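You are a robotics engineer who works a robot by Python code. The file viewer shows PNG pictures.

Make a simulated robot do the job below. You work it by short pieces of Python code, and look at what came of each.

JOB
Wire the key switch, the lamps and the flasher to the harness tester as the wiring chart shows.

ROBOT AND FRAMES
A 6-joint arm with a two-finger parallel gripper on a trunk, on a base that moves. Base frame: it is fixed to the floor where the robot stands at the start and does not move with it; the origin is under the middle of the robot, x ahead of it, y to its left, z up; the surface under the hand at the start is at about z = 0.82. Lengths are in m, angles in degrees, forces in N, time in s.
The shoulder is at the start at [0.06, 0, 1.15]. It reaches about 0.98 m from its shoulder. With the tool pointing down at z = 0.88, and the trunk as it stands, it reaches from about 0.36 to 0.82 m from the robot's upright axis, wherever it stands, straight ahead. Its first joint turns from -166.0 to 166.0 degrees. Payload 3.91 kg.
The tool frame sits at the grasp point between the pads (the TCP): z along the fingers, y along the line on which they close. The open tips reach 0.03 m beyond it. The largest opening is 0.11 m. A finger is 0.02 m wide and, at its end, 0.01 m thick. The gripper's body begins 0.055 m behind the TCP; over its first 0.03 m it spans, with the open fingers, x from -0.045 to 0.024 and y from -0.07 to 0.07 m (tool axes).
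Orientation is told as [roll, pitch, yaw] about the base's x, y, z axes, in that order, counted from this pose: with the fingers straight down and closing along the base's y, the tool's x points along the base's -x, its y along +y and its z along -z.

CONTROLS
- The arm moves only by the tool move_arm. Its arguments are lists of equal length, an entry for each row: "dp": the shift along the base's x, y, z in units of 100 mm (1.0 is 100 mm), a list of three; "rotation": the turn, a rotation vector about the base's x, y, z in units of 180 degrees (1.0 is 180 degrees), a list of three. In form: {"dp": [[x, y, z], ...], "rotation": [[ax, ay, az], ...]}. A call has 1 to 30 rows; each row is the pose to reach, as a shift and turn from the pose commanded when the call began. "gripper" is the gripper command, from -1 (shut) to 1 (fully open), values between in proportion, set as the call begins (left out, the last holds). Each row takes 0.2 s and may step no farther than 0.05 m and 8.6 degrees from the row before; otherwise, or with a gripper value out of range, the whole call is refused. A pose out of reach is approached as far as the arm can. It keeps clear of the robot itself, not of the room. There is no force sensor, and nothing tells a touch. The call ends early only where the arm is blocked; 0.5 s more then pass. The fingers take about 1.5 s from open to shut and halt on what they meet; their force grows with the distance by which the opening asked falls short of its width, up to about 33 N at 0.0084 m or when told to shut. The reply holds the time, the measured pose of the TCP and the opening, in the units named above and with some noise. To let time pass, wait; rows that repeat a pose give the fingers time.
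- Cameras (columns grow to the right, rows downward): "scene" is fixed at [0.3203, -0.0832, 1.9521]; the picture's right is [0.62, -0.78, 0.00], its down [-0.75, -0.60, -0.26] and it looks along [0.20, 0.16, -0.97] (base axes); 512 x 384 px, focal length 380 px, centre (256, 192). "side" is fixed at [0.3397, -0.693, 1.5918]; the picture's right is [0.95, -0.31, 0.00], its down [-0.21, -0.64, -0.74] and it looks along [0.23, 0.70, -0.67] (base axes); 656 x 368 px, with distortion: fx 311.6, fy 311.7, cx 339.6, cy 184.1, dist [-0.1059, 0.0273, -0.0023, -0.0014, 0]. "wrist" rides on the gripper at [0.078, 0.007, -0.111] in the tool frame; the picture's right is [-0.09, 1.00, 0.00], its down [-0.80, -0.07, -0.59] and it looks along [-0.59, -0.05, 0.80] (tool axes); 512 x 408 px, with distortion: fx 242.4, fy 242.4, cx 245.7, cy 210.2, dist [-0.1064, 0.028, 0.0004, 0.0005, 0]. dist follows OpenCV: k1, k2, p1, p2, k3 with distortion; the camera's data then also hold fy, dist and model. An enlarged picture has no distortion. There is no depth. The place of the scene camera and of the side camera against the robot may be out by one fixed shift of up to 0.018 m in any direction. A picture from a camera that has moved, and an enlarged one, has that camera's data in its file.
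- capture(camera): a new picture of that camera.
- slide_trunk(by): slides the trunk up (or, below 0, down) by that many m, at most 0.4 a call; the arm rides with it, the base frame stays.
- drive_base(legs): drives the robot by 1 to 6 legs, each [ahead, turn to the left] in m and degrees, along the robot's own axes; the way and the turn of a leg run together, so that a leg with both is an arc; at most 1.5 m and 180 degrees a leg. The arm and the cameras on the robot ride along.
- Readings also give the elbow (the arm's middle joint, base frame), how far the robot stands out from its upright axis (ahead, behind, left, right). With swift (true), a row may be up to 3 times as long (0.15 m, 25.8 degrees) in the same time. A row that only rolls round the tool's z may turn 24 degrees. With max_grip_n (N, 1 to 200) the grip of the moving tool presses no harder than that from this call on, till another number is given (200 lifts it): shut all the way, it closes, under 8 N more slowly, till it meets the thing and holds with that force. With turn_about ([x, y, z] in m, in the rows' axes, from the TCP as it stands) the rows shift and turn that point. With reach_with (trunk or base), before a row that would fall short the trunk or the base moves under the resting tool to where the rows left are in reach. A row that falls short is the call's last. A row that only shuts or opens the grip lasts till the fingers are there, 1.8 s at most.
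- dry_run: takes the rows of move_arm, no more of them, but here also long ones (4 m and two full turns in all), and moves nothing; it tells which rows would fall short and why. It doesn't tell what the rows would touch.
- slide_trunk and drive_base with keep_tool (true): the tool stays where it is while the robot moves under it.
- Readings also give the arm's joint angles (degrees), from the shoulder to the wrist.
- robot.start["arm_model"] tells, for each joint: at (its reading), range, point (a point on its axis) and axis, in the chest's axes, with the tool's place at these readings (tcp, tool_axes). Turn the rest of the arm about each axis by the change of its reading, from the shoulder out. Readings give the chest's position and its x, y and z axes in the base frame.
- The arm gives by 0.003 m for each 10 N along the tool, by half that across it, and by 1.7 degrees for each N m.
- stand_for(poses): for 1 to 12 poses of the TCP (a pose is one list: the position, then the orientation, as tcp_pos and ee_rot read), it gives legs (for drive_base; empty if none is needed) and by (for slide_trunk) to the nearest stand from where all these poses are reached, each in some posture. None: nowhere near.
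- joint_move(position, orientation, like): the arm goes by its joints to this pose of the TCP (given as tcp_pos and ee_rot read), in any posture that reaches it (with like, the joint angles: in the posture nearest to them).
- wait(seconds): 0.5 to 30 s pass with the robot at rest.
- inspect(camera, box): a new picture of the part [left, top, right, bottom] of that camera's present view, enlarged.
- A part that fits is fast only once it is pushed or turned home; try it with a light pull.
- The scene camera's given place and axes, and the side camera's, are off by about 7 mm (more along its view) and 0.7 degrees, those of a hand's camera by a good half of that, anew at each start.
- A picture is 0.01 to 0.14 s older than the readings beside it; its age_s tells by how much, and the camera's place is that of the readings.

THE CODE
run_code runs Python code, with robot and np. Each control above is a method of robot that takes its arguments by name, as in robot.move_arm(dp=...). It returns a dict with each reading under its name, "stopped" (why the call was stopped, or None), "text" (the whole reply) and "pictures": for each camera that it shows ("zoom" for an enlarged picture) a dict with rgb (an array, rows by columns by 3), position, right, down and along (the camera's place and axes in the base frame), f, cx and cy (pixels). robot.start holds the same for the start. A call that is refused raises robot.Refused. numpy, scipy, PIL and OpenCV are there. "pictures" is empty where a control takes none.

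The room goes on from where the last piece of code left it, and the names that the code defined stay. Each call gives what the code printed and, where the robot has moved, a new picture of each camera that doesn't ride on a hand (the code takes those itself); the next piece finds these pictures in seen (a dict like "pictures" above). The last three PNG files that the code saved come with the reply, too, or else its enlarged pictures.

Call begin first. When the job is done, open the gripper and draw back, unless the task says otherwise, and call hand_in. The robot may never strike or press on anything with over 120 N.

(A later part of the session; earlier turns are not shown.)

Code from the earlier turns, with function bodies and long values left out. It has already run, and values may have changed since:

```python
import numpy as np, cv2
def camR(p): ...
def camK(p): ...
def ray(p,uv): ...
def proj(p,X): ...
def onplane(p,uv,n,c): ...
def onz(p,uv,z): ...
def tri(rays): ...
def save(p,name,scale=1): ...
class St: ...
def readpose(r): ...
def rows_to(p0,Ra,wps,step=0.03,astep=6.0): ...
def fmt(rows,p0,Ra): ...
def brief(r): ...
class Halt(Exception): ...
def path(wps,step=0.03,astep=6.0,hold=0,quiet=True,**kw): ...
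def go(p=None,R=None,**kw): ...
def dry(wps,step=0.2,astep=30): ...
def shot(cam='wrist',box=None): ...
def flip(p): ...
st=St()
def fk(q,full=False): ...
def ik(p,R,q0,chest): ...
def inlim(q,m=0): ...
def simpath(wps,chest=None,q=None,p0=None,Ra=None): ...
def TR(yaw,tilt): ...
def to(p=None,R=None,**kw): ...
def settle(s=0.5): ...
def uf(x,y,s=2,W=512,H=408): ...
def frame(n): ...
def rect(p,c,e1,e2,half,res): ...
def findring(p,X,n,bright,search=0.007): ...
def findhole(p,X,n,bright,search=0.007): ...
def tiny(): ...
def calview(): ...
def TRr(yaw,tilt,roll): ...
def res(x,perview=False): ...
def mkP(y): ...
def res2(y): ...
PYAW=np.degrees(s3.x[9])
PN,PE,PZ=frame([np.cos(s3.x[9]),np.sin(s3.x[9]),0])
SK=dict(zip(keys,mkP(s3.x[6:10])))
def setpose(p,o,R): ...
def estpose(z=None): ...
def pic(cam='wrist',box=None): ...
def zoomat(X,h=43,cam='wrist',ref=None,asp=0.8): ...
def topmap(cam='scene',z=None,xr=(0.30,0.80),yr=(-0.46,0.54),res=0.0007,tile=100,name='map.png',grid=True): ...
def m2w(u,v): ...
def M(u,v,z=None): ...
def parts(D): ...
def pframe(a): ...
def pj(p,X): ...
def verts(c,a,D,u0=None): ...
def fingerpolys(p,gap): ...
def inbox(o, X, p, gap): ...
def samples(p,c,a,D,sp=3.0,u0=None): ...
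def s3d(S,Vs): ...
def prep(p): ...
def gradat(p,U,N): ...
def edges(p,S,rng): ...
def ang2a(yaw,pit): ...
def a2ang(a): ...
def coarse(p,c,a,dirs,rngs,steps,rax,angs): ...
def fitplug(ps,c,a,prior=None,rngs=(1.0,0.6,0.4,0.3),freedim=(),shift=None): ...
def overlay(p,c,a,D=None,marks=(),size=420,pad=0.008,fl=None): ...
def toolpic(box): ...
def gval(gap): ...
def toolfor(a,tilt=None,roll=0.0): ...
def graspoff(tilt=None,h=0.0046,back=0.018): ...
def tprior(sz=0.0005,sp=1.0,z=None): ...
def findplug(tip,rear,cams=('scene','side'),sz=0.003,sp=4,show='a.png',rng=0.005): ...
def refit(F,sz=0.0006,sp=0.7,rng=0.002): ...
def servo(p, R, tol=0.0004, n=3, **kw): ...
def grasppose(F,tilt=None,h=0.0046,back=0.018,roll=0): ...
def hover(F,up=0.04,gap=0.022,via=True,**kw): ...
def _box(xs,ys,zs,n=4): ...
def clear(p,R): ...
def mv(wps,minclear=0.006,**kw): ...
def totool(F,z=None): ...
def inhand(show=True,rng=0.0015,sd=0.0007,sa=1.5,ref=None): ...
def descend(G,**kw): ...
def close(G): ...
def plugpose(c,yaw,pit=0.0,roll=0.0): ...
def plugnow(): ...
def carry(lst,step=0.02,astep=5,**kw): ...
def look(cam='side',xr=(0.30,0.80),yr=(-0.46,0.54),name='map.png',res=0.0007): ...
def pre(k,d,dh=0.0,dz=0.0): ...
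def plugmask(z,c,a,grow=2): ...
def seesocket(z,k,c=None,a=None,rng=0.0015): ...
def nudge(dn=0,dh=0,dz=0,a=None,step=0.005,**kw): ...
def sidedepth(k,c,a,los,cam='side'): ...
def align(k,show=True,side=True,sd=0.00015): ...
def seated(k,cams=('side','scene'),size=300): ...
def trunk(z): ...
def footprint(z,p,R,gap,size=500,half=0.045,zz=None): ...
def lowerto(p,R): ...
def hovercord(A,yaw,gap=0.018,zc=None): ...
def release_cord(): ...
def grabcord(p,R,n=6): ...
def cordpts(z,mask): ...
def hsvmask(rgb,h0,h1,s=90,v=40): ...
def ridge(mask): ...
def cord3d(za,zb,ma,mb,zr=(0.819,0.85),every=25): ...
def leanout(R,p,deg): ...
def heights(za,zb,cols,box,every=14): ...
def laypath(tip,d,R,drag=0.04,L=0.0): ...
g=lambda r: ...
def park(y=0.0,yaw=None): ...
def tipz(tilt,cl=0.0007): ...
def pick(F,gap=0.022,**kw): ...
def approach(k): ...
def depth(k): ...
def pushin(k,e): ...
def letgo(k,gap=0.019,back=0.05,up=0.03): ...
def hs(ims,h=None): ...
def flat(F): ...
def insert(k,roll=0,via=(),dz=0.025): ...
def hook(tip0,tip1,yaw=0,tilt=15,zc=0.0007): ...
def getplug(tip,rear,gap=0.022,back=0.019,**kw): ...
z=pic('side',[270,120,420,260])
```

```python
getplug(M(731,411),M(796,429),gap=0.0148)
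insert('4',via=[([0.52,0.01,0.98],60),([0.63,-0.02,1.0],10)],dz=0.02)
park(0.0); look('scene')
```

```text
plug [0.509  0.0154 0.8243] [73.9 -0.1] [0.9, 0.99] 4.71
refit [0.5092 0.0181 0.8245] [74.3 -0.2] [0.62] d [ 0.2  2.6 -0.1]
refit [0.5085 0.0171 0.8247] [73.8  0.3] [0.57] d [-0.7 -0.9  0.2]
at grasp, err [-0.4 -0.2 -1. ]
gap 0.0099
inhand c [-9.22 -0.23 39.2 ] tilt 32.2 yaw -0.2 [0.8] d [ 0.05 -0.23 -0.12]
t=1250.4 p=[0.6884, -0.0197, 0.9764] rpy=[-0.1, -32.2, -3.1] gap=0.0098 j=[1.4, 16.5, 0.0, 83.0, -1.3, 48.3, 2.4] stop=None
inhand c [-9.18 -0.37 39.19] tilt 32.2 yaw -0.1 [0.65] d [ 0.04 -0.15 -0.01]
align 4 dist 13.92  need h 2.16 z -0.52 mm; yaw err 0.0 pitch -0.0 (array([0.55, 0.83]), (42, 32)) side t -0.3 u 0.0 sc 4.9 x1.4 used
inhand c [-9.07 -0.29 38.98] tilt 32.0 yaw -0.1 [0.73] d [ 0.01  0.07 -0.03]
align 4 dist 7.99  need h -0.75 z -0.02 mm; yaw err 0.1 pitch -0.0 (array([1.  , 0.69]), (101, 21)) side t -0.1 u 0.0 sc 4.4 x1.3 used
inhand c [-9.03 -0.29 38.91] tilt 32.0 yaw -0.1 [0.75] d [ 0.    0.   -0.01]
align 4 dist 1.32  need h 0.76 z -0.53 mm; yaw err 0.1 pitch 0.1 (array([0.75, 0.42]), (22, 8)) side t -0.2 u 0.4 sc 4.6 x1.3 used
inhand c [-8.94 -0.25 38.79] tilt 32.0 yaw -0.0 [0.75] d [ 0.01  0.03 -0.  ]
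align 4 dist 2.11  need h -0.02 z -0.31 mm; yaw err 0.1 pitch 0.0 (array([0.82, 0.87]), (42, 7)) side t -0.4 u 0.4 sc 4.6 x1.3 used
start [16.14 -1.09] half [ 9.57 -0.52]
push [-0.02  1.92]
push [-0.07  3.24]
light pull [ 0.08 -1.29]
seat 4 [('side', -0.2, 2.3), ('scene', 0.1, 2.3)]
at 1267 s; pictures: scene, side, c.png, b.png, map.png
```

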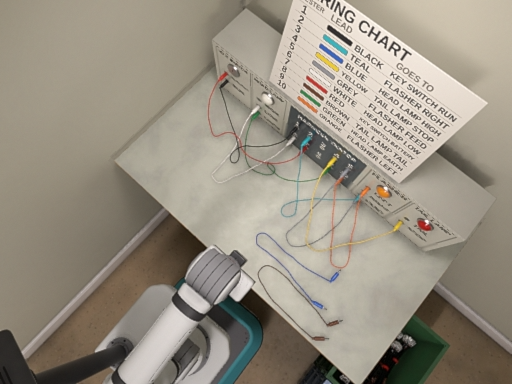

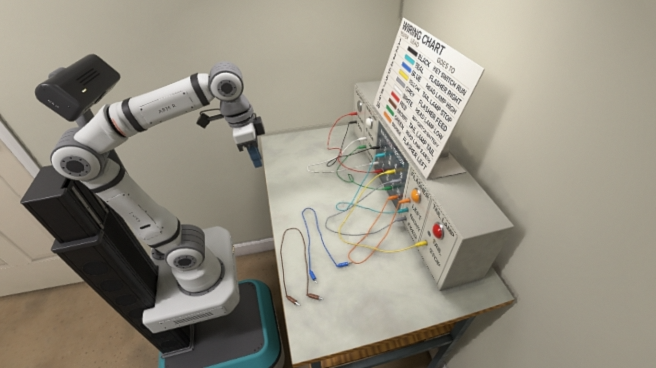

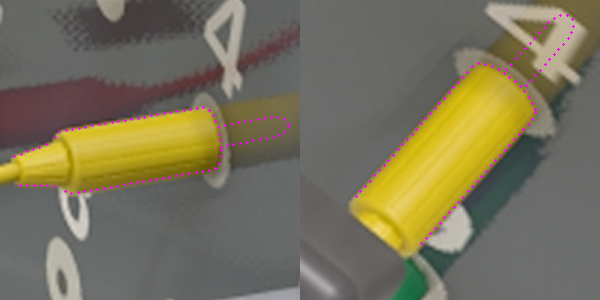

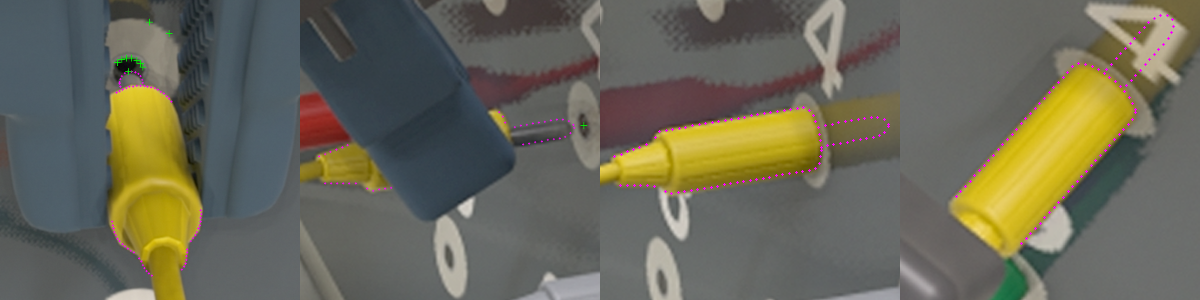

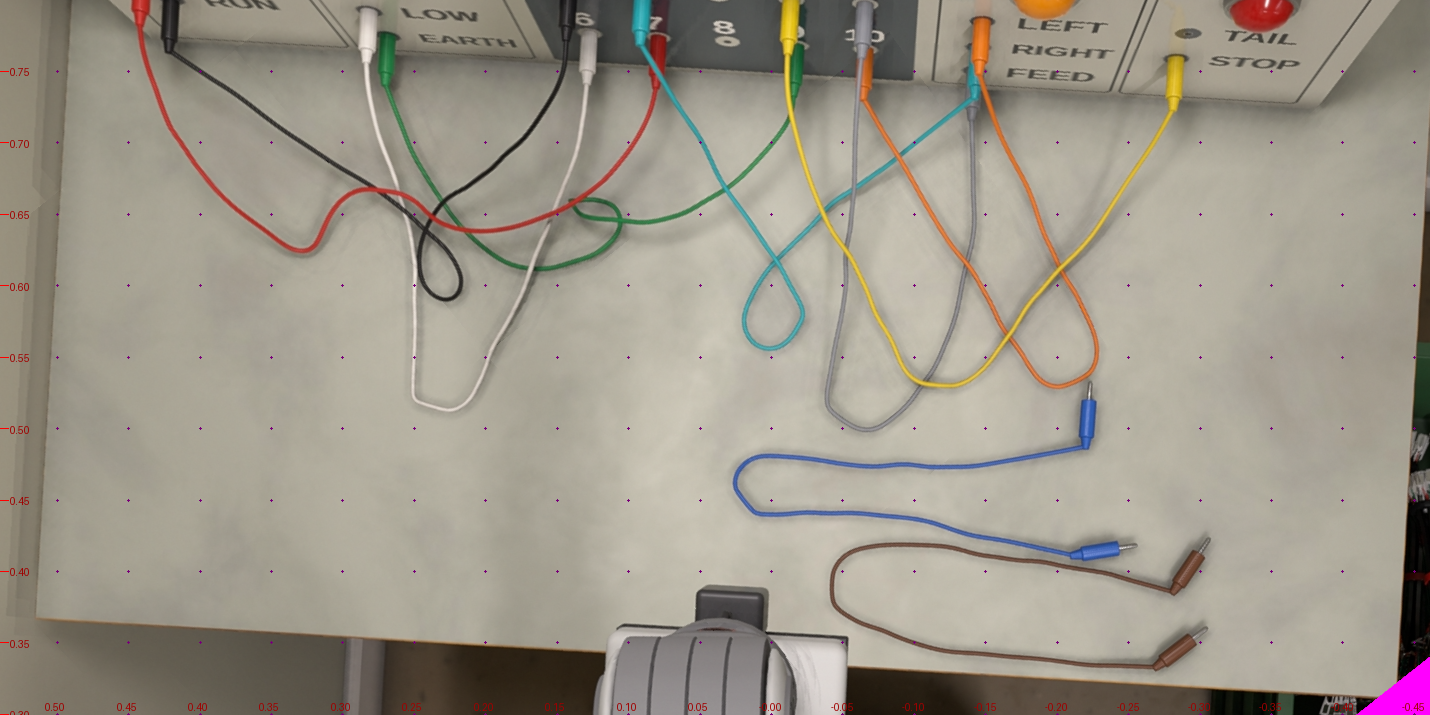

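```python
getplug(M(1090,381),M(1086,448),gap=0.018)
carry([([0.50,-0.20,1.0],10),([0.47,0.05,1.08],45),([0.46,0.36,1.16],60)])
z=pic('side',[240,110,440,280]); save(z,'c.png',1.1)
```

```text
plug [ 0.5197 -0.2222  0.8242] [-4.2  0.1] [0.9, 0.85] 4.39
refit [ 0.5192 -0.2214  0.8247] [-4.2  0.4] [0.85] d [-0.5  0.8  0.1]
refit [ 0.5192 -0.2215  0.8248] [-4.2  0.6] [0.82] d [ 0.  -0.1  0.1]
at grasp, err [-0.3  0.6  0.1]
gap 0.0096
inhand c [-9.4  -0.16 38.65] tilt 33.2 yaw 0.2 [0.75] d [ 0.38 -0.16  0.18]
t=1286.6 p=[0.4435, 0.3358, 1.1877] rpy=[0.2, -33.2, 59.9] gap=0.0096 j=[-36.1, 4.8, 0.0, 65.1, 13.1, 79.4, -22.7] stop=None
at 1287 s; pictures: scene, side, a.png, c.png
```

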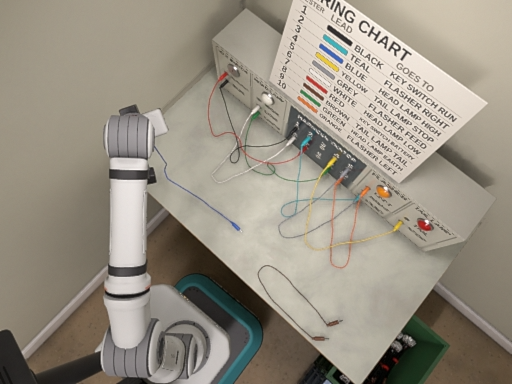

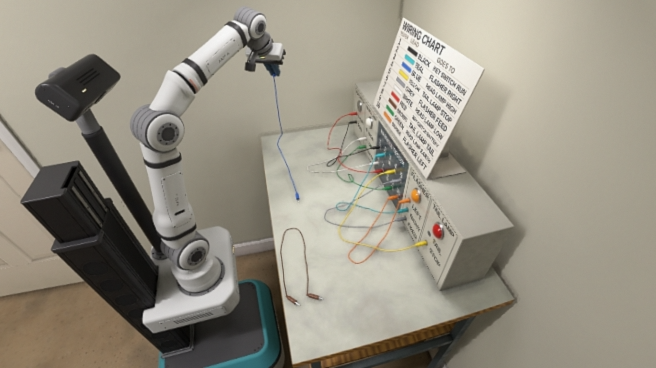

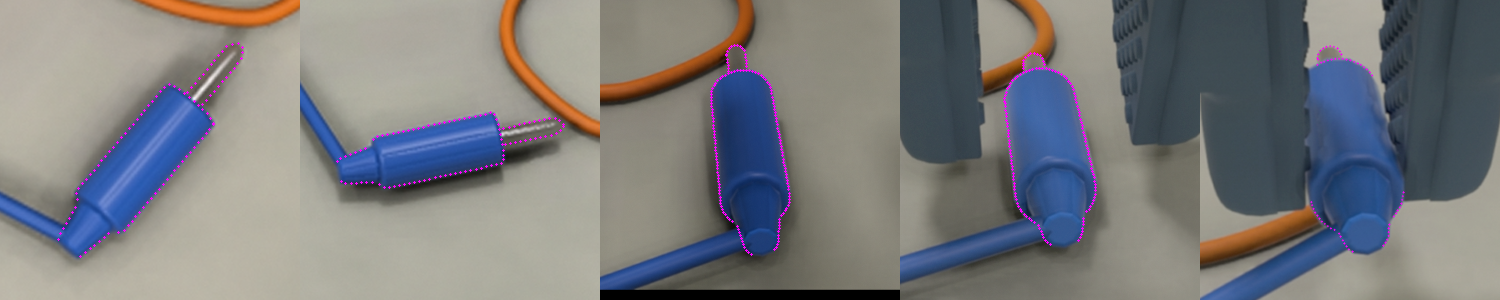

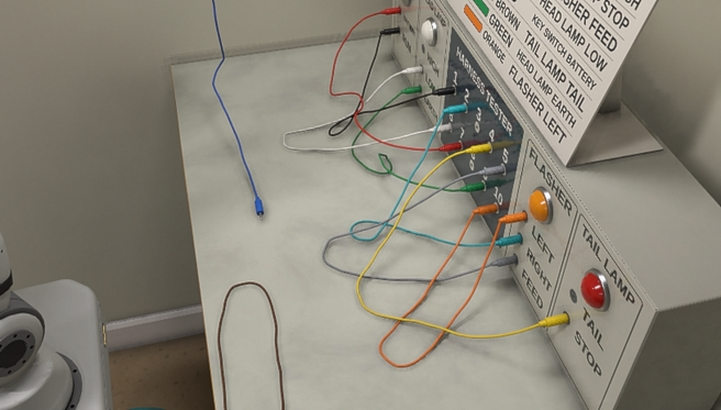

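```python
insert('HIGH',roll=-4,via=[([0.56,0.33,1.05],30),([0.66,0.27,0.98],0)],dz=0.015)
park(-0.05); look('scene')
```

```text
t=1293.2 p=[0.7091, 0.2622, 0.9612] rpy=[-5.1, -33.1, -0.8] gap=0.0096 j=[-27.7, 30.2, 0.0, 65.2, -23.2, 59.1, 37.5] stop=None
inhand c [-9.4  -0.13 38.59] tilt 32.9 yaw 0.2 [0.81] d [ 0.    0.03 -0.06]
align HIGH dist 12.37  need h 1.94 z -0.92 mm; yaw err -0.0 pitch 0.3 (array([0.34, 0.36]), (31, 30)) side t -1.0 u 0.2 sc 4.8 x1.4 used
inhand c [-9.05 -0.09 37.99] tilt 33.1 yaw 0.1 [0.82] d [-0.02 -0.   -0.  ]
align HIGH dist 8.03  need h -0.84 z 0.67 mm; yaw err 0.0 pitch -0.4 (array([1.05, 0.09]), (89, 21)) side t 0.4 u 0.2 sc 4.9 x1.4 used
inhand c [-9.19 -0.12 38.2 ] tilt 33.0 yaw 0.1 [0.86] d [ 0.   -0.01 -0.03]
align HIGH dist 2.87  need h -0.02 z -0.27 mm; yaw err -0.2 pitch -0.2 (array([ 0.54, -0.75]), (43, 19)) side t -0.2 u 0.4 sc 5.0 x1.4 used
start [16.95 -1.37] half [10.32 -0.13]
push [0.27 2.43]
light pull [ 0.14 -1.99]
seat HIGH [('side', -0.3, 2.1), ('scene', 0.0, 2.0)]
at 1309 s; pictures: scene, side, c.png, b.png, map.png
```

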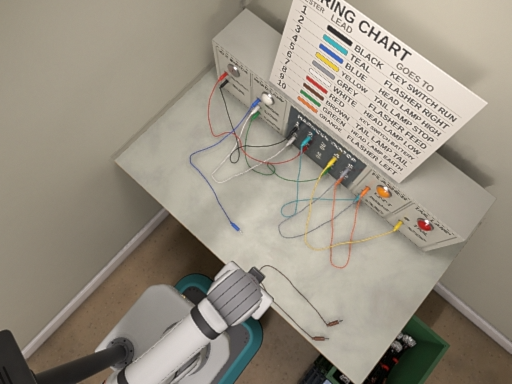

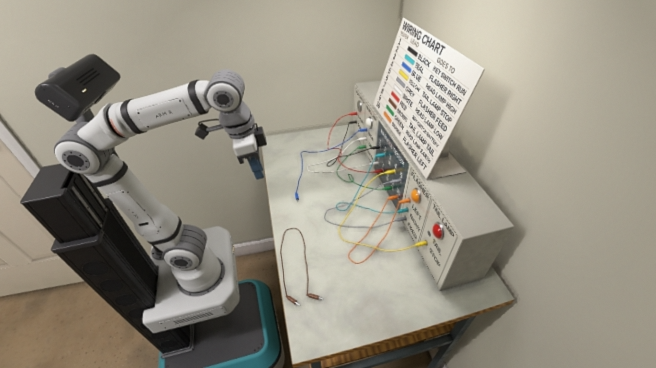

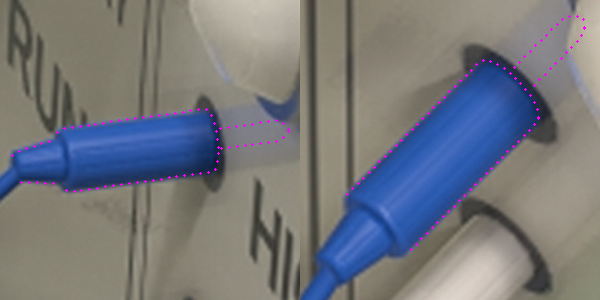

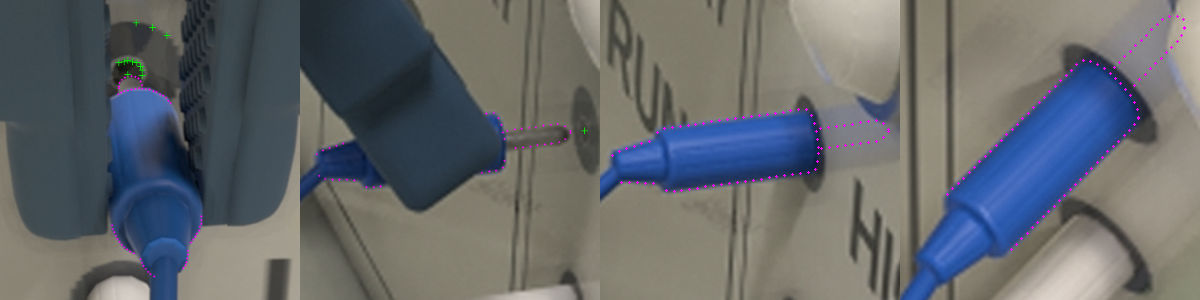

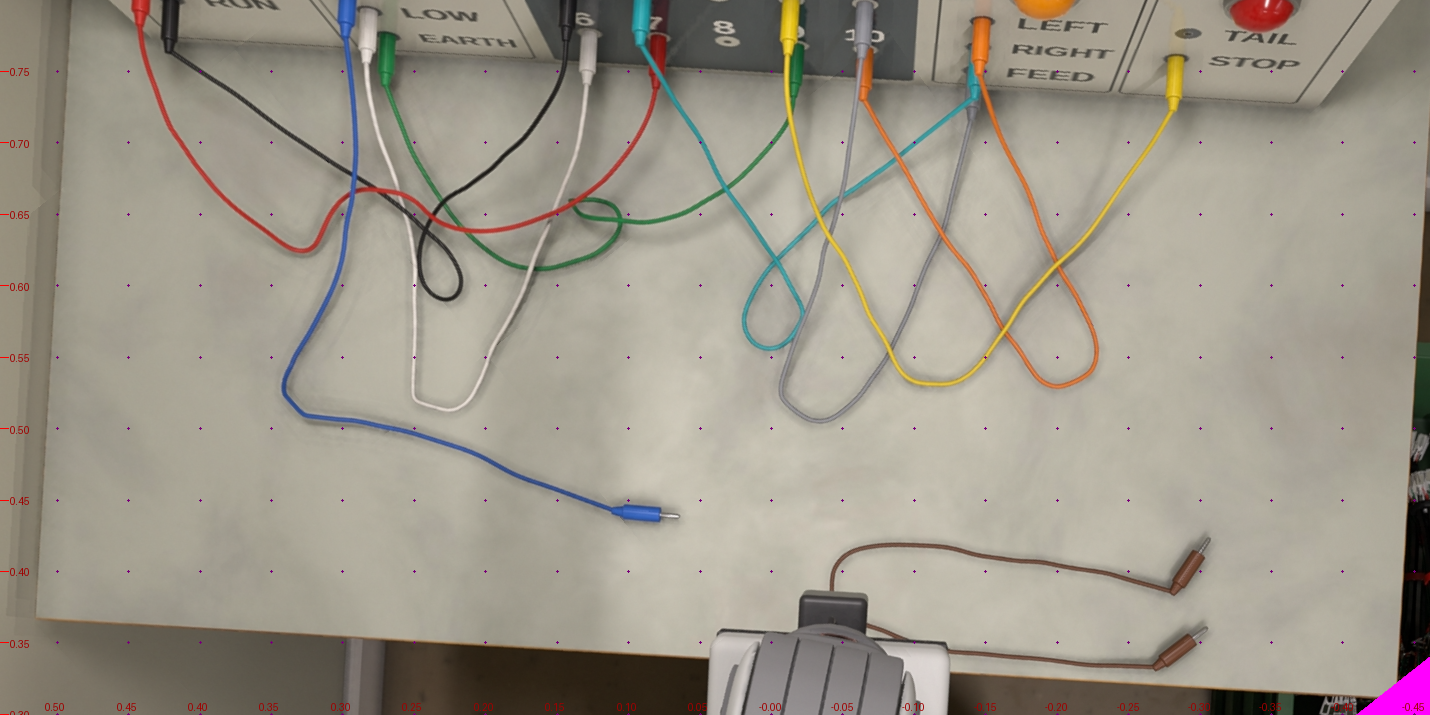

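```python
Fs=[flat(findplug(M(1207,627),M(1155,667),sz=0.001,sp=1.5)),flat(findplug(M(1210,538),M(1171,592),sz=0.001,sp=1.5))]
for F in Fs:
    p,R=grasppose(F)
    for cz in [0.80,0.72,0.65]:
        q,ok=ik(p,R,[40,0,0,130,0,30,0],[0,0,cz]); print(cz,ok,inlim(q,1),q.round(0))
```

```text
plug [ 0.353  -0.2942  0.8242] [-52.4  -0.3] [0.91, 0.79] 4.47
plug [ 0.4125 -0.299   0.8244] [-34.3   0.2] [0.87, 0.92] 4.22
0.8 True True [ 41. -13.   0. 137. -15.  24.  23.]
0.72 True True [ 41. -17.   0. 127. -10.  38.  17.]
0.65 True True [ 41. -19.   0. 118.  -8.  49.  14.]
0.8 True True [ 43.  -6.   0. 130.  12.  23. -18.]
0.72 True True [ 43. -10.   0. 121.   8.  37. -13.]
0.65 True True [ 43. -12.   0. 112.   6.  48. -11.]
at 1309 s; pictures: a.png
```

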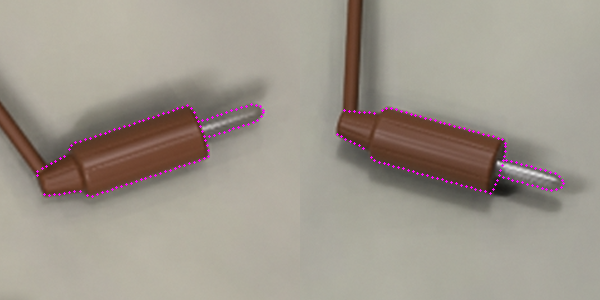

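```python
pick(Fs[0],back=0.019)
carry([([0.40,-0.27,0.98],-40),([0.55,-0.08,1.02],15),([0.68,0.028,0.99],0),(pre('8',0.02,dz=0.06),PYAW),(pre('8',0.018,dz=0.02),PYAW),(pre('8',0.014),PYAW)])
e=approach('8'); z=zoomat(SK['8']-PN*0.05+PZ*0.03,40,'side'); save(z,'c.png',1.2)
```

```text
HALT time: 1310.7
tcp_pos: [0.3343, -0.1471, 1.0313]
ee_rot: [-3.0, -18.7, -23.6]
finger_gap: 0.0217
joint angles: [27.4, -23.4, 0.0, 112.8, -1.7, 71.8, -3.1]
elbow: [-0.0482, 0.0573, 1.1867]
out of reach, approached as far as the arm can: row 6 (row 6: the arm would meet the robot's body; short by 0.019 m and 4.0 degrees)
joints allow a turn about the tool's z of: [170.0, -170.0]
trunk travel left (down, up): [-0.227, 0.383]
robot x, y, heading: [0.0013, -0.0012, 0.2]
stands out: [0.363, 0.26, 0.263, 0.263]
chest position: [-0.0001, 0.0011, 0.8014]
chest axes: [[1.0, 0.0, 0.0002], [0.0, 1.0, -0.0001], [-0.0002, 0.0001, 1.0]] cmd [ 0.3355 -0.2715  0.94  ] [  0.     -33.     -52.3971]
Traceback (most recent call last):
  File "code110", line 2, in <module>
    pick(Fs[0],back=0.019)
    ~~~~^^^^^^^^^^^^^^^^^^
Halt
at 1311 s; pictures: scene, side
```

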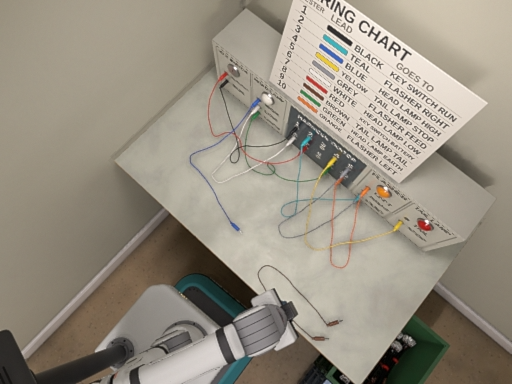

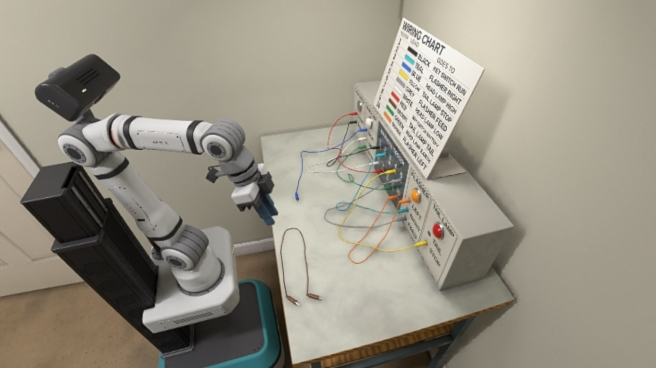

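```python
import inspect as _i
try:
    to([0.42,-0.12,1.04],TR(-20,15)); 
    park(0.1)
except Exception as ex: print('EX',repr(ex))
print(st.r['text'][:900])
look('scene')
```

```text
time: 1314.4
tcp_pos: [0.3277, 0.1019, 1.0993]
ee_rot: [0.2, -7.9, -3.0]
finger_gap: 0.0217
joint angles: [-23.4, -19.1, 0.0, 97.7, -3.4, 94.2, 26.0]
elbow: [-0.0286, -0.0389, 1.1915]
trunk travel left (down, up): [-0.227, 0.383]
robot x, y, heading: [0.0013, -0.0012, 0.2]
stands out: [0.364, 0.26, 0.263, 0.263]
chest position: [0.0, 0.001, 0.8014]
chest axes: [[1.0, 0.0, 0.0], [0.0, 1.0, 0.0], [0.0, 0.0, 1.0]]
at 1314 s; pictures: scene, side, map.png
```

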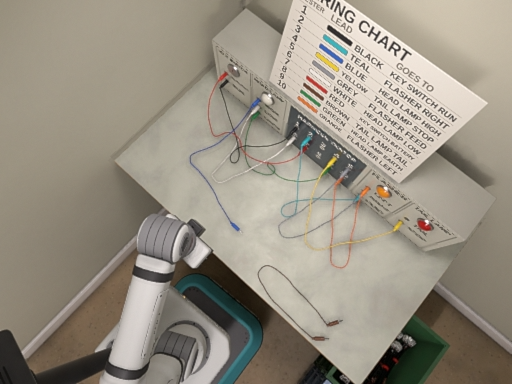

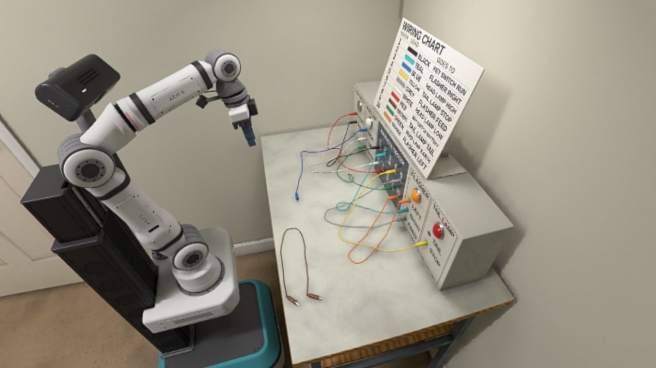

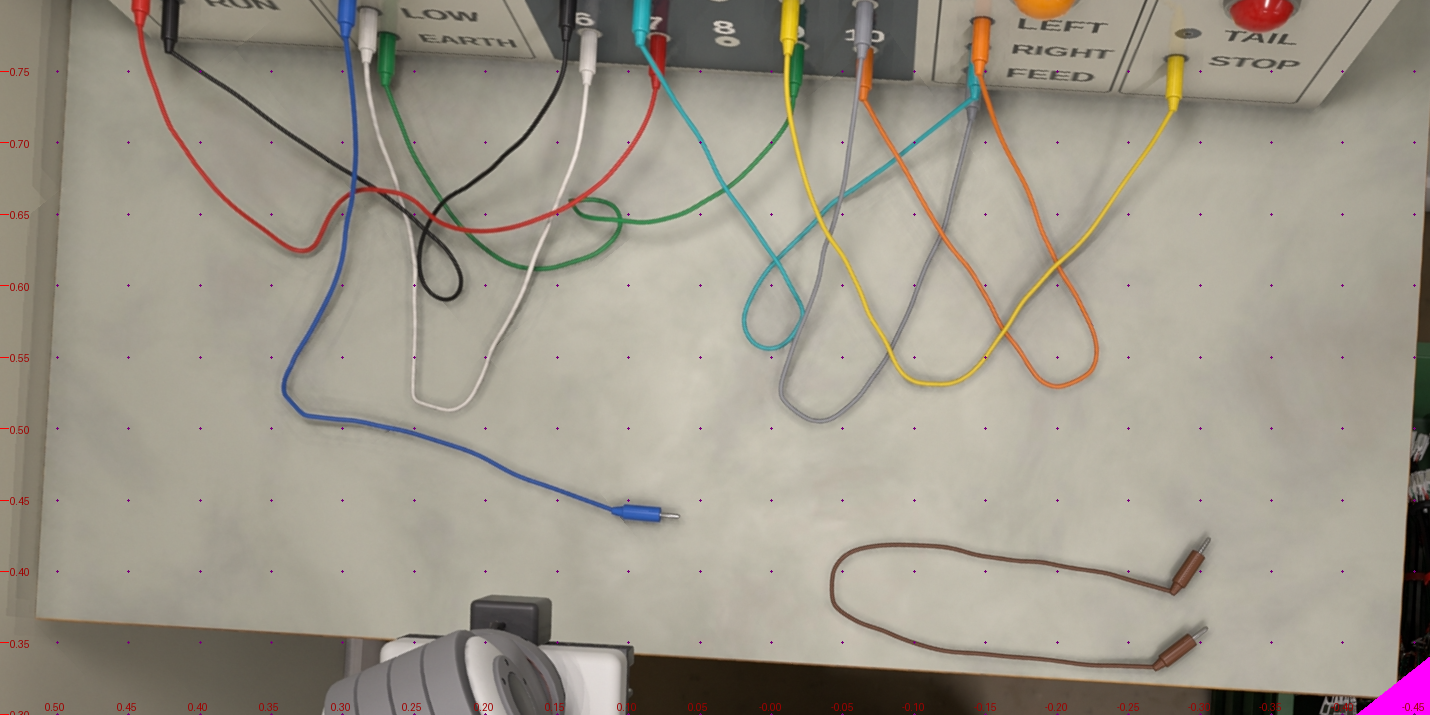

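```python
p,R=grasppose(Fs[0],back=0.019)
print(p)
wps=[([0.45,-0.05,1.04],TR(-20,20)),([0.43,-0.25,0.94],R),([p[0],p[1],0.94],R),(p+[0,0,0.04],R),(p,R),(p+[0,0,0.025],R),([0.36,-0.265,0.93],R),([0.42,-0.22,0.98],TR(-35,33))]
print(dry(wps))
r=simpath(wps); 
try:
    print(np.round(np.array(r[0] if isinstance(r,tuple) else r)[::3],0))
except Exception as ex: print(r)
```

```text
[ 0.3355 -0.2715  0.851 ]
{'stopped': None, 'text': 'every row is in reach', 'every row is in reach': '', 'pictures': {}}
(True, array([[-23.4   , -19.1   ,   0.    ,  97.7   ,  -3.4   ,  94.2   ,  26.    ],
       [-17.9193, -18.6655,   0.    ,  98.7623,  -4.0737,  91.0899,  23.2614],
       [-13.4285, -18.1964,   0.    ,  99.9576,  -4.4996,  87.7403,  21.2826],
       [ -9.1968, -17.44  ,   0.    , 100.9454,  -4.8112,  84.2664,  19.6178],
       [ -5.2538, -16.4113,   0.    , 101.7245,  -5.0381,  80.7044,  18.2828],
       [ -1.614 , -15.1273,   0.    , 102.2931,  -5.2098,  77.0891,  17.2819],
       [  1.7211, -13.6062,   0.    , 102.6484,  -5.3542,  73.4526,  16.6111],
       [  4.7597, -11.8663,   0.    , 102.7872,  -5.4968,  69.8248,  16.2614],
       [  7.8498, -12.4434,   0.    , 105.5349,  -6.8282,  66.3515,  17.7171],
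       [ 10.9484, -12.7243,   0.    , 108.0465,  -8.1953,  62.8116,  19.3341],
       [ 14.0285, -12.7014,   0.    , 110.3215,  -9.6323,  59.21  ,  21.1606],
       [ 17.0628, -12.3688,   0.    , 112.356 , -11.1828,  55.5603,  23.2536],
       [ 20.026 , -11.7232,   0.    , 114.1433, -12.9015,  51.8848,  25.6788],
       [ 22.8956, -10.7643,   0.    , 115.6747, -14.8547,  48.2151,  28.512 ],
       [ 25.6527,  -9.4957,   0.    , 116.9395, -17.1226,  44.5933,  31.8394],
       [ 28.2833,  -7.9255,   0.    , 117.9256, -19.7986,  41.0725,  35.7577],
       [ 31.0925, -10.5238,   0.    , 120.3306, -17.7777,  40.4044,  31.8292],
       [ 34.22  , -13.0326,   0.    , 122.5292, -15.3745,  39.8608,  27.3113],
       [ 37.7009, -15.4278,   0.    , 124.5159, -12.5578,  39.4636,  22.1599],
       [ 41.5684, -17.6785,   0.    , 126.2838,  -9.3101,  39.2428,  16.346 ],
       [ 41.5683, -16.6785,   0.    , 129.4135, -10.2335,  35.1732,  17.5045],
       [ 41.5684, -15.3685,   0.    , 132.369 , -11.4661,  30.9836,  18.9744],
       [ 41.5685, -14.0523,   0.    , 134.6492, -12.8183,  27.4674,  20.523 ],
       [ 41.5686, -12.5019,   0.    , 136.8022, -14.6475,  23.8694,  22.5514],
       [ 41.5687, -14.4029,   0.    , 134.0909, -12.4419,  28.3535,  20.097 ],
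       [ 39.4401, -14.9364,   0.    , 130.0554, -12.8796,  33.2267,  21.7463],
       [ 37.4195, -15.0459,   0.    , 125.7953, -13.2478,  37.9038,  23.1663],
       [ 35.522 , -15.0065,   0.    , 123.779 , -10.7365,  39.3588,  18.8919],
       [ 33.6997, -14.7594,   0.    , 121.6083,  -8.3128,  40.8584,  14.7139],
       [ 31.9554, -14.3127,   0.    , 119.2836,  -5.9662,  42.4111,  10.6203],
       [ 30.2901, -13.6744,   0.    , 116.8038,  -3.6902,  44.0275,   6.6047]]))
at 1314 s; pictures: scene, side
```

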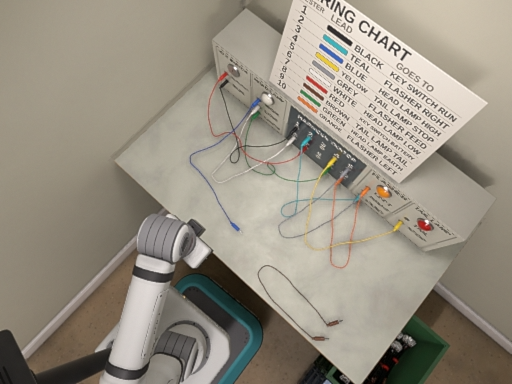

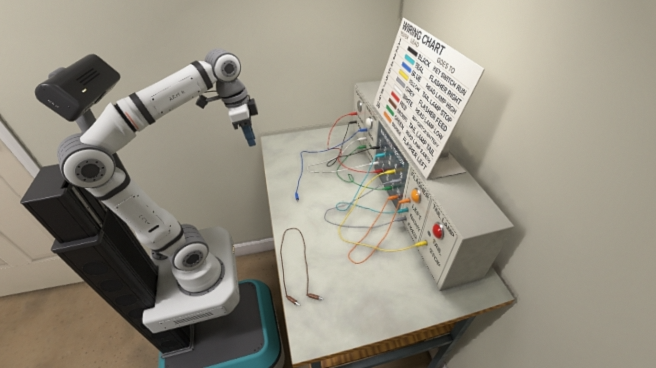

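```python
try:
    mv(wps[:2]); mv([([0.37,-0.275,0.92],R)])
    pick(Fs[0],gap=0.022,back=0.019)
except Exception as ex: print('EX',repr(ex))
print(st.r['text'][:400])
```

```text
refit [ 0.3519 -0.2932  0.8246] [-52.6  -0. ] [0.89] d [-1.1  1.1 -0. ]
refit [ 0.3509 -0.2916  0.8245] [-52.8  -0.1] [0.78] d [-1.   1.6 -0. ]
at grasp, err [ 0.2  0.7 -0.5]
gap 0.0093
inhand c [-10.61  -0.06  38.19] tilt 32.7 yaw 0.0 [0.83] d [-1.03 -0.06 -0.64]
time: 1328.0
tcp_pos: [0.3341, -0.27, 0.8772]
ee_rot: [0.0, -32.7, -52.8]
finger_gap: 0.0093
joint angles: [41.3, -14.7, 0.0, 134.1, -12.5, 28.9, 20.6]
elbow: [0.0085, 0.0451, 1.1974]
trunk travel left (down, up): [-0.227, 0.383]
robot x, y, heading: [0.0013, -0.0012, 0.2]
stands out: [0.373, 0.26, 0.263, 0.298]
chest position: [0.0, 0.001, 0.8014]
chest axes: [[1.0, 0.0, 0.0], [0.0, 1.0, 0.0], [0
at 1328 s; pictures: scene, side, a.png
```

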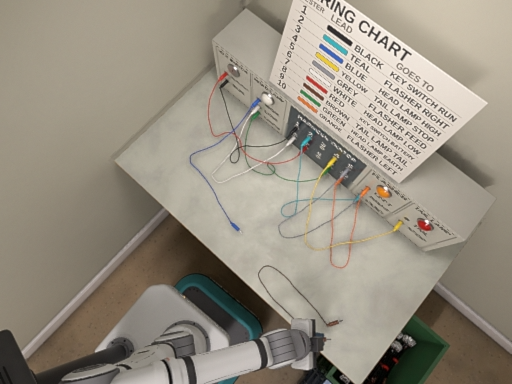

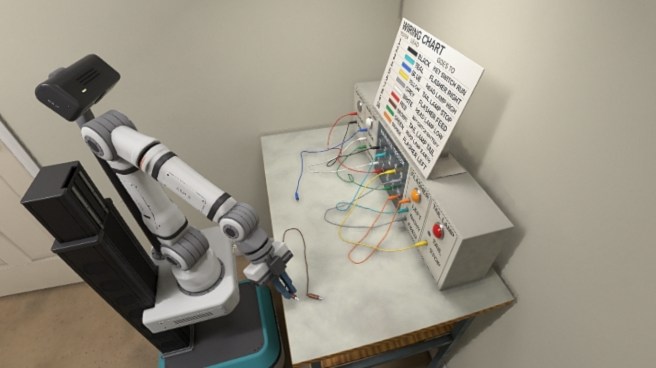

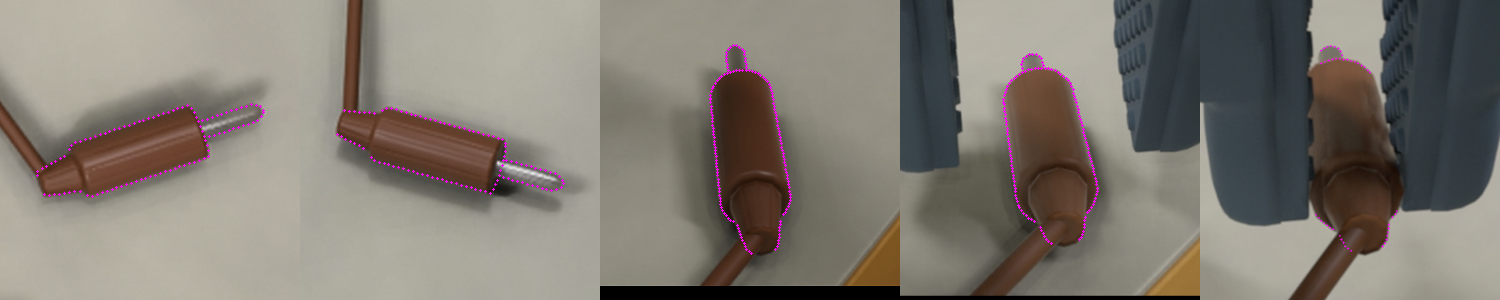

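```python
try:
    carry([([0.385,-0.285,0.90],-48),([0.45,-0.24,0.97],-35),([0.56,-0.09,1.02],10),([0.68,0.028,0.99],0),(pre('8',0.02,dz=0.06),PYAW)])
    settle()
except Exception as ex: print('EX',repr(ex))
print(st.r['text'][:300])
a=zoomat(SK['8']-np.array([0.03,0,0]),60,'side'); w=pic('wrist')
print(type(a),type(w))
```

```text
t=1335.6 p=[0.6849, 0.0301, 0.9657] rpy=[0.0, -32.4, -3.1] gap=0.0093 j=[-4.0, 16.0, 0.0, 85.7, -5.3, 46.2, 9.7] stop=None
time: 1336.1
tcp_pos: [0.6849, 0.0301, 0.9657]
ee_rot: [0.0, -32.4, -3.1]
finger_gap: 0.0093
joint angles: [-4.0, 16.0, 0.0, 85.7, -5.3, 46.2, 9.7]
elbow: [0.2067, 0.0086, 1.1776]
trunk travel left (down, up): [-0.227, 0.383]
robot x, y, heading: [0.0013, -0.0012, 0.2]
stands out: [0.71, 0.26, 0.263
<class 'dict'> <class 'dict'>
at 1336 s; pictures: scene, side, 2848_zoom.png
```

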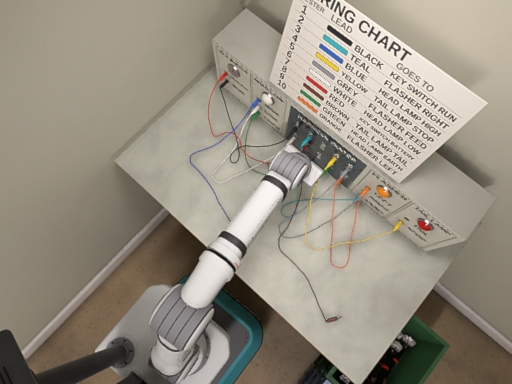

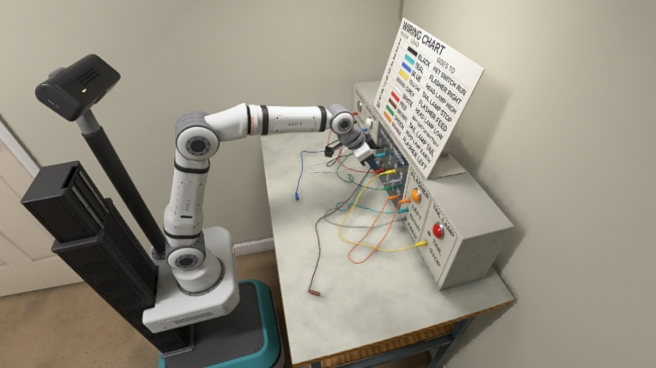

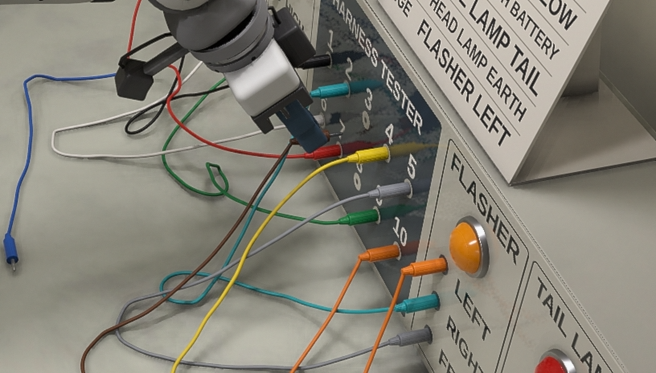

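```python
try:
    carry([(pre('8',0.018,dz=0.02),PYAW),(pre('8',0.014),PYAW)])
    e=approach('8'); print(e)
except Exception as ex: print('EX',repr(ex))
a=zoomat(SK['8']-np.array([0.03,0,0]),45,'side'); w=pic('wrist')
save(hs([a['rgb'],w['rgb']],450),'c.png')
```

```text
t=1338.1 p=[0.6889, 0.0287, 0.9025] rpy=[0.0, -32.4, -3.1] gap=0.0093 j=[-3.8, 18.2, 0.0, 92.3, -6.2, 37.4, 10.8] stop=None
inhand c [-10.64  -0.11  38.14] tilt 32.5 yaw -0.0 [0.73] d [-0.03 -0.05 -0.06]
align 8 dist 14.98  need h 0.03 z 3.33 mm; yaw err 0.3 pitch -0.3 (array([0.54, 0.08]), (61, 34)) side t 1.3 u 0.0 sc 5.0 x1.6 used
inhand c [-11.09  -0.14  38.89] tilt 32.4 yaw 0.0 [0.86] d [ 0.03  0.03 -0.02]
align 8 dist 6.38  need h -1.04 z -0.26 mm; yaw err 0.1 pitch 0.7 (array([ 1.02, -0.73]), (64, 19)) side t 0.4 u 0.0 sc 4.7 x1.7 used
inhand c [-11.23  -0.14  39.1 ] tilt 32.2 yaw 0.0 [0.95] d [ 0.02  0.02 -0.03]
align 8 dist 1.92  need h -0.24 z 0.27 mm; yaw err 0.2 pitch 0.8 (array([ 0.29, -0.43]), (43, 13)) side t -0.2 u 0.0 sc 4.7 x1.8 used
[ 0.0019 -0.0002  0.0003]
at 1341 s; pictures: scene, side, b.png, c.png
```

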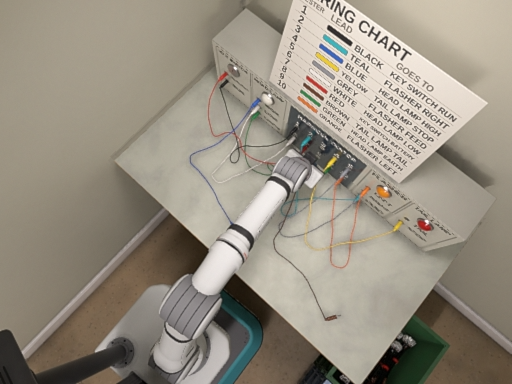

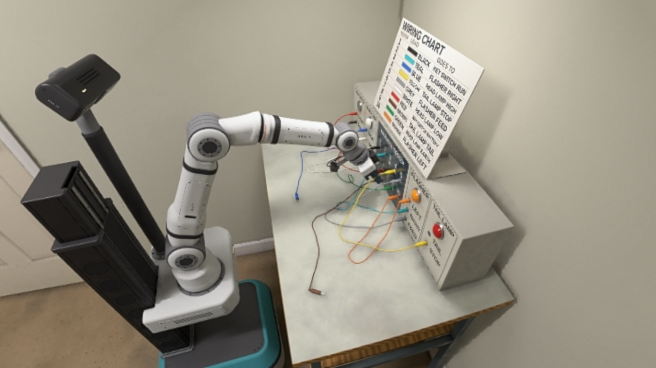

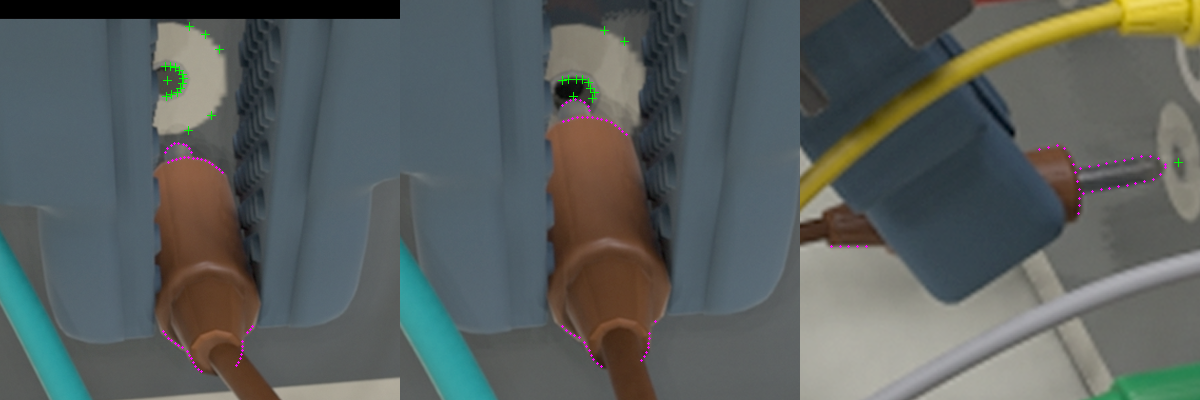

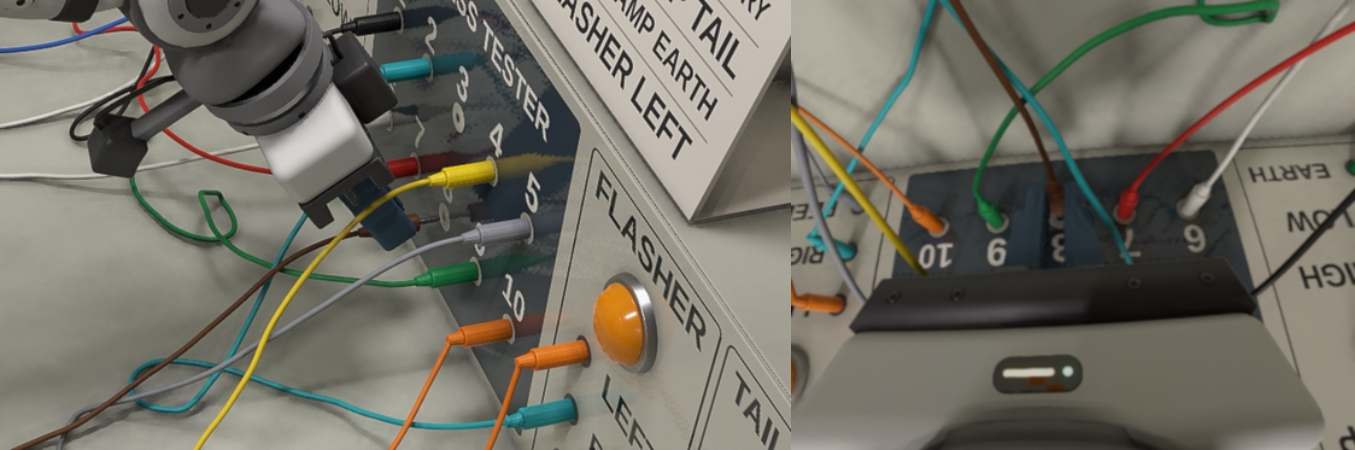

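```python
try:
    pushin('8',e); im=letgo('8'); save(im,'b.png')
    park(0.0); look('scene')
except Exception as ex: print('EX',repr(ex))
```

```text
start [15.99  0.1 ] half [10.57  1.48]
push [0.12 4.  ]
light pull [ 0.37 -0.27]
seat 8 [('side', -0.3, 1.5), ('scene', 0.1, 1.5)]
at 1354 s; pictures: scene, side, c.png, b.png, map.png
```

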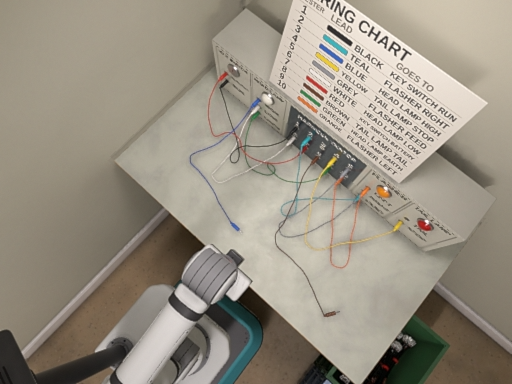

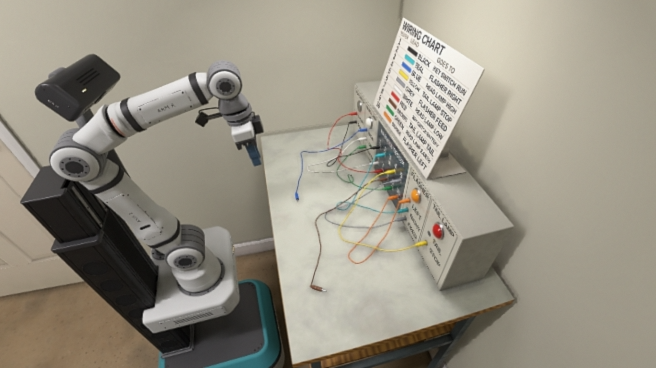

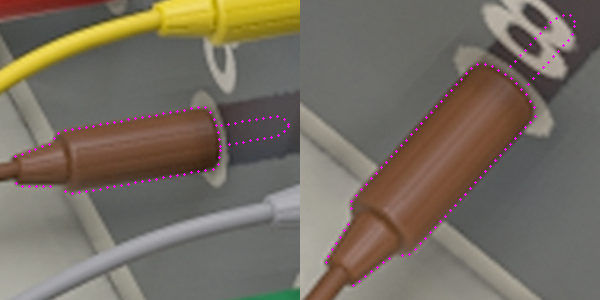

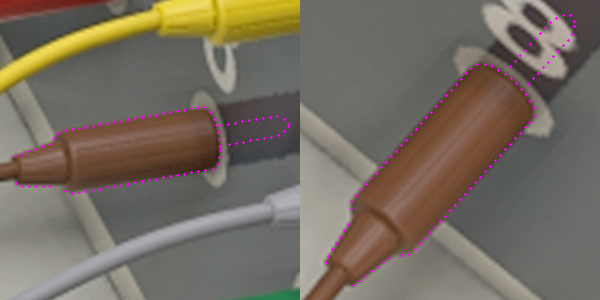

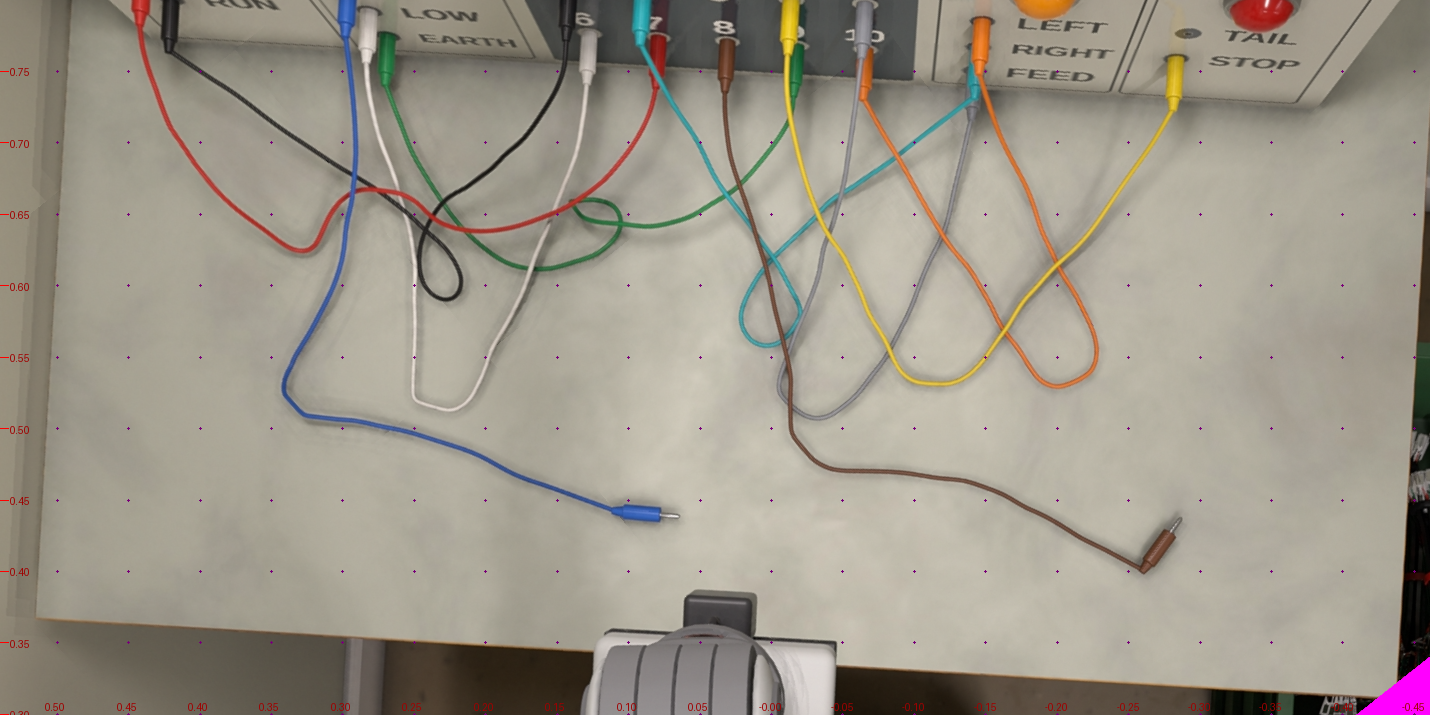

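```python
try:
    F=findplug(M(1181,518),M(1143,572),sz=0.001,sp=1.5); print(F['c'],np.degrees(a2ang(F['a'])))
    F=flat(F)
    p,R=grasppose(F,back=0.019)
    mv([([0.45,-0.08,1.04],TR(-20,20)),([0.44,-0.24,0.94],R)])
    pick(F,gap=0.022,back=0.019)
except Exception as ex: print('EX',repr(ex))
```

```text
plug [ 0.427  -0.2788  0.8243] [-36.2   0.2] [0.86, 0.9] 4.17
[ 0.427  -0.2788  0.8243] [-36.2238   0.1775]
refit [ 0.4252 -0.2767  0.8246] [-36.5  -0.1] [0.77] d [-1.8  2.2 -0. ]
refit [ 0.4253 -0.2772  0.8245] [-36.3  -0.2] [0.74] d [ 0.1 -0.5 -0. ]
at grasp, err [-0.3 -0.3  0.3]
gap 0.0094
inhand c [-10.52  -0.    38.16] tilt 33.0 yaw 0.2 [0.81] d [-0.42 -0.   -0.29]
at 1365 s; pictures: scene, side, a.png
```

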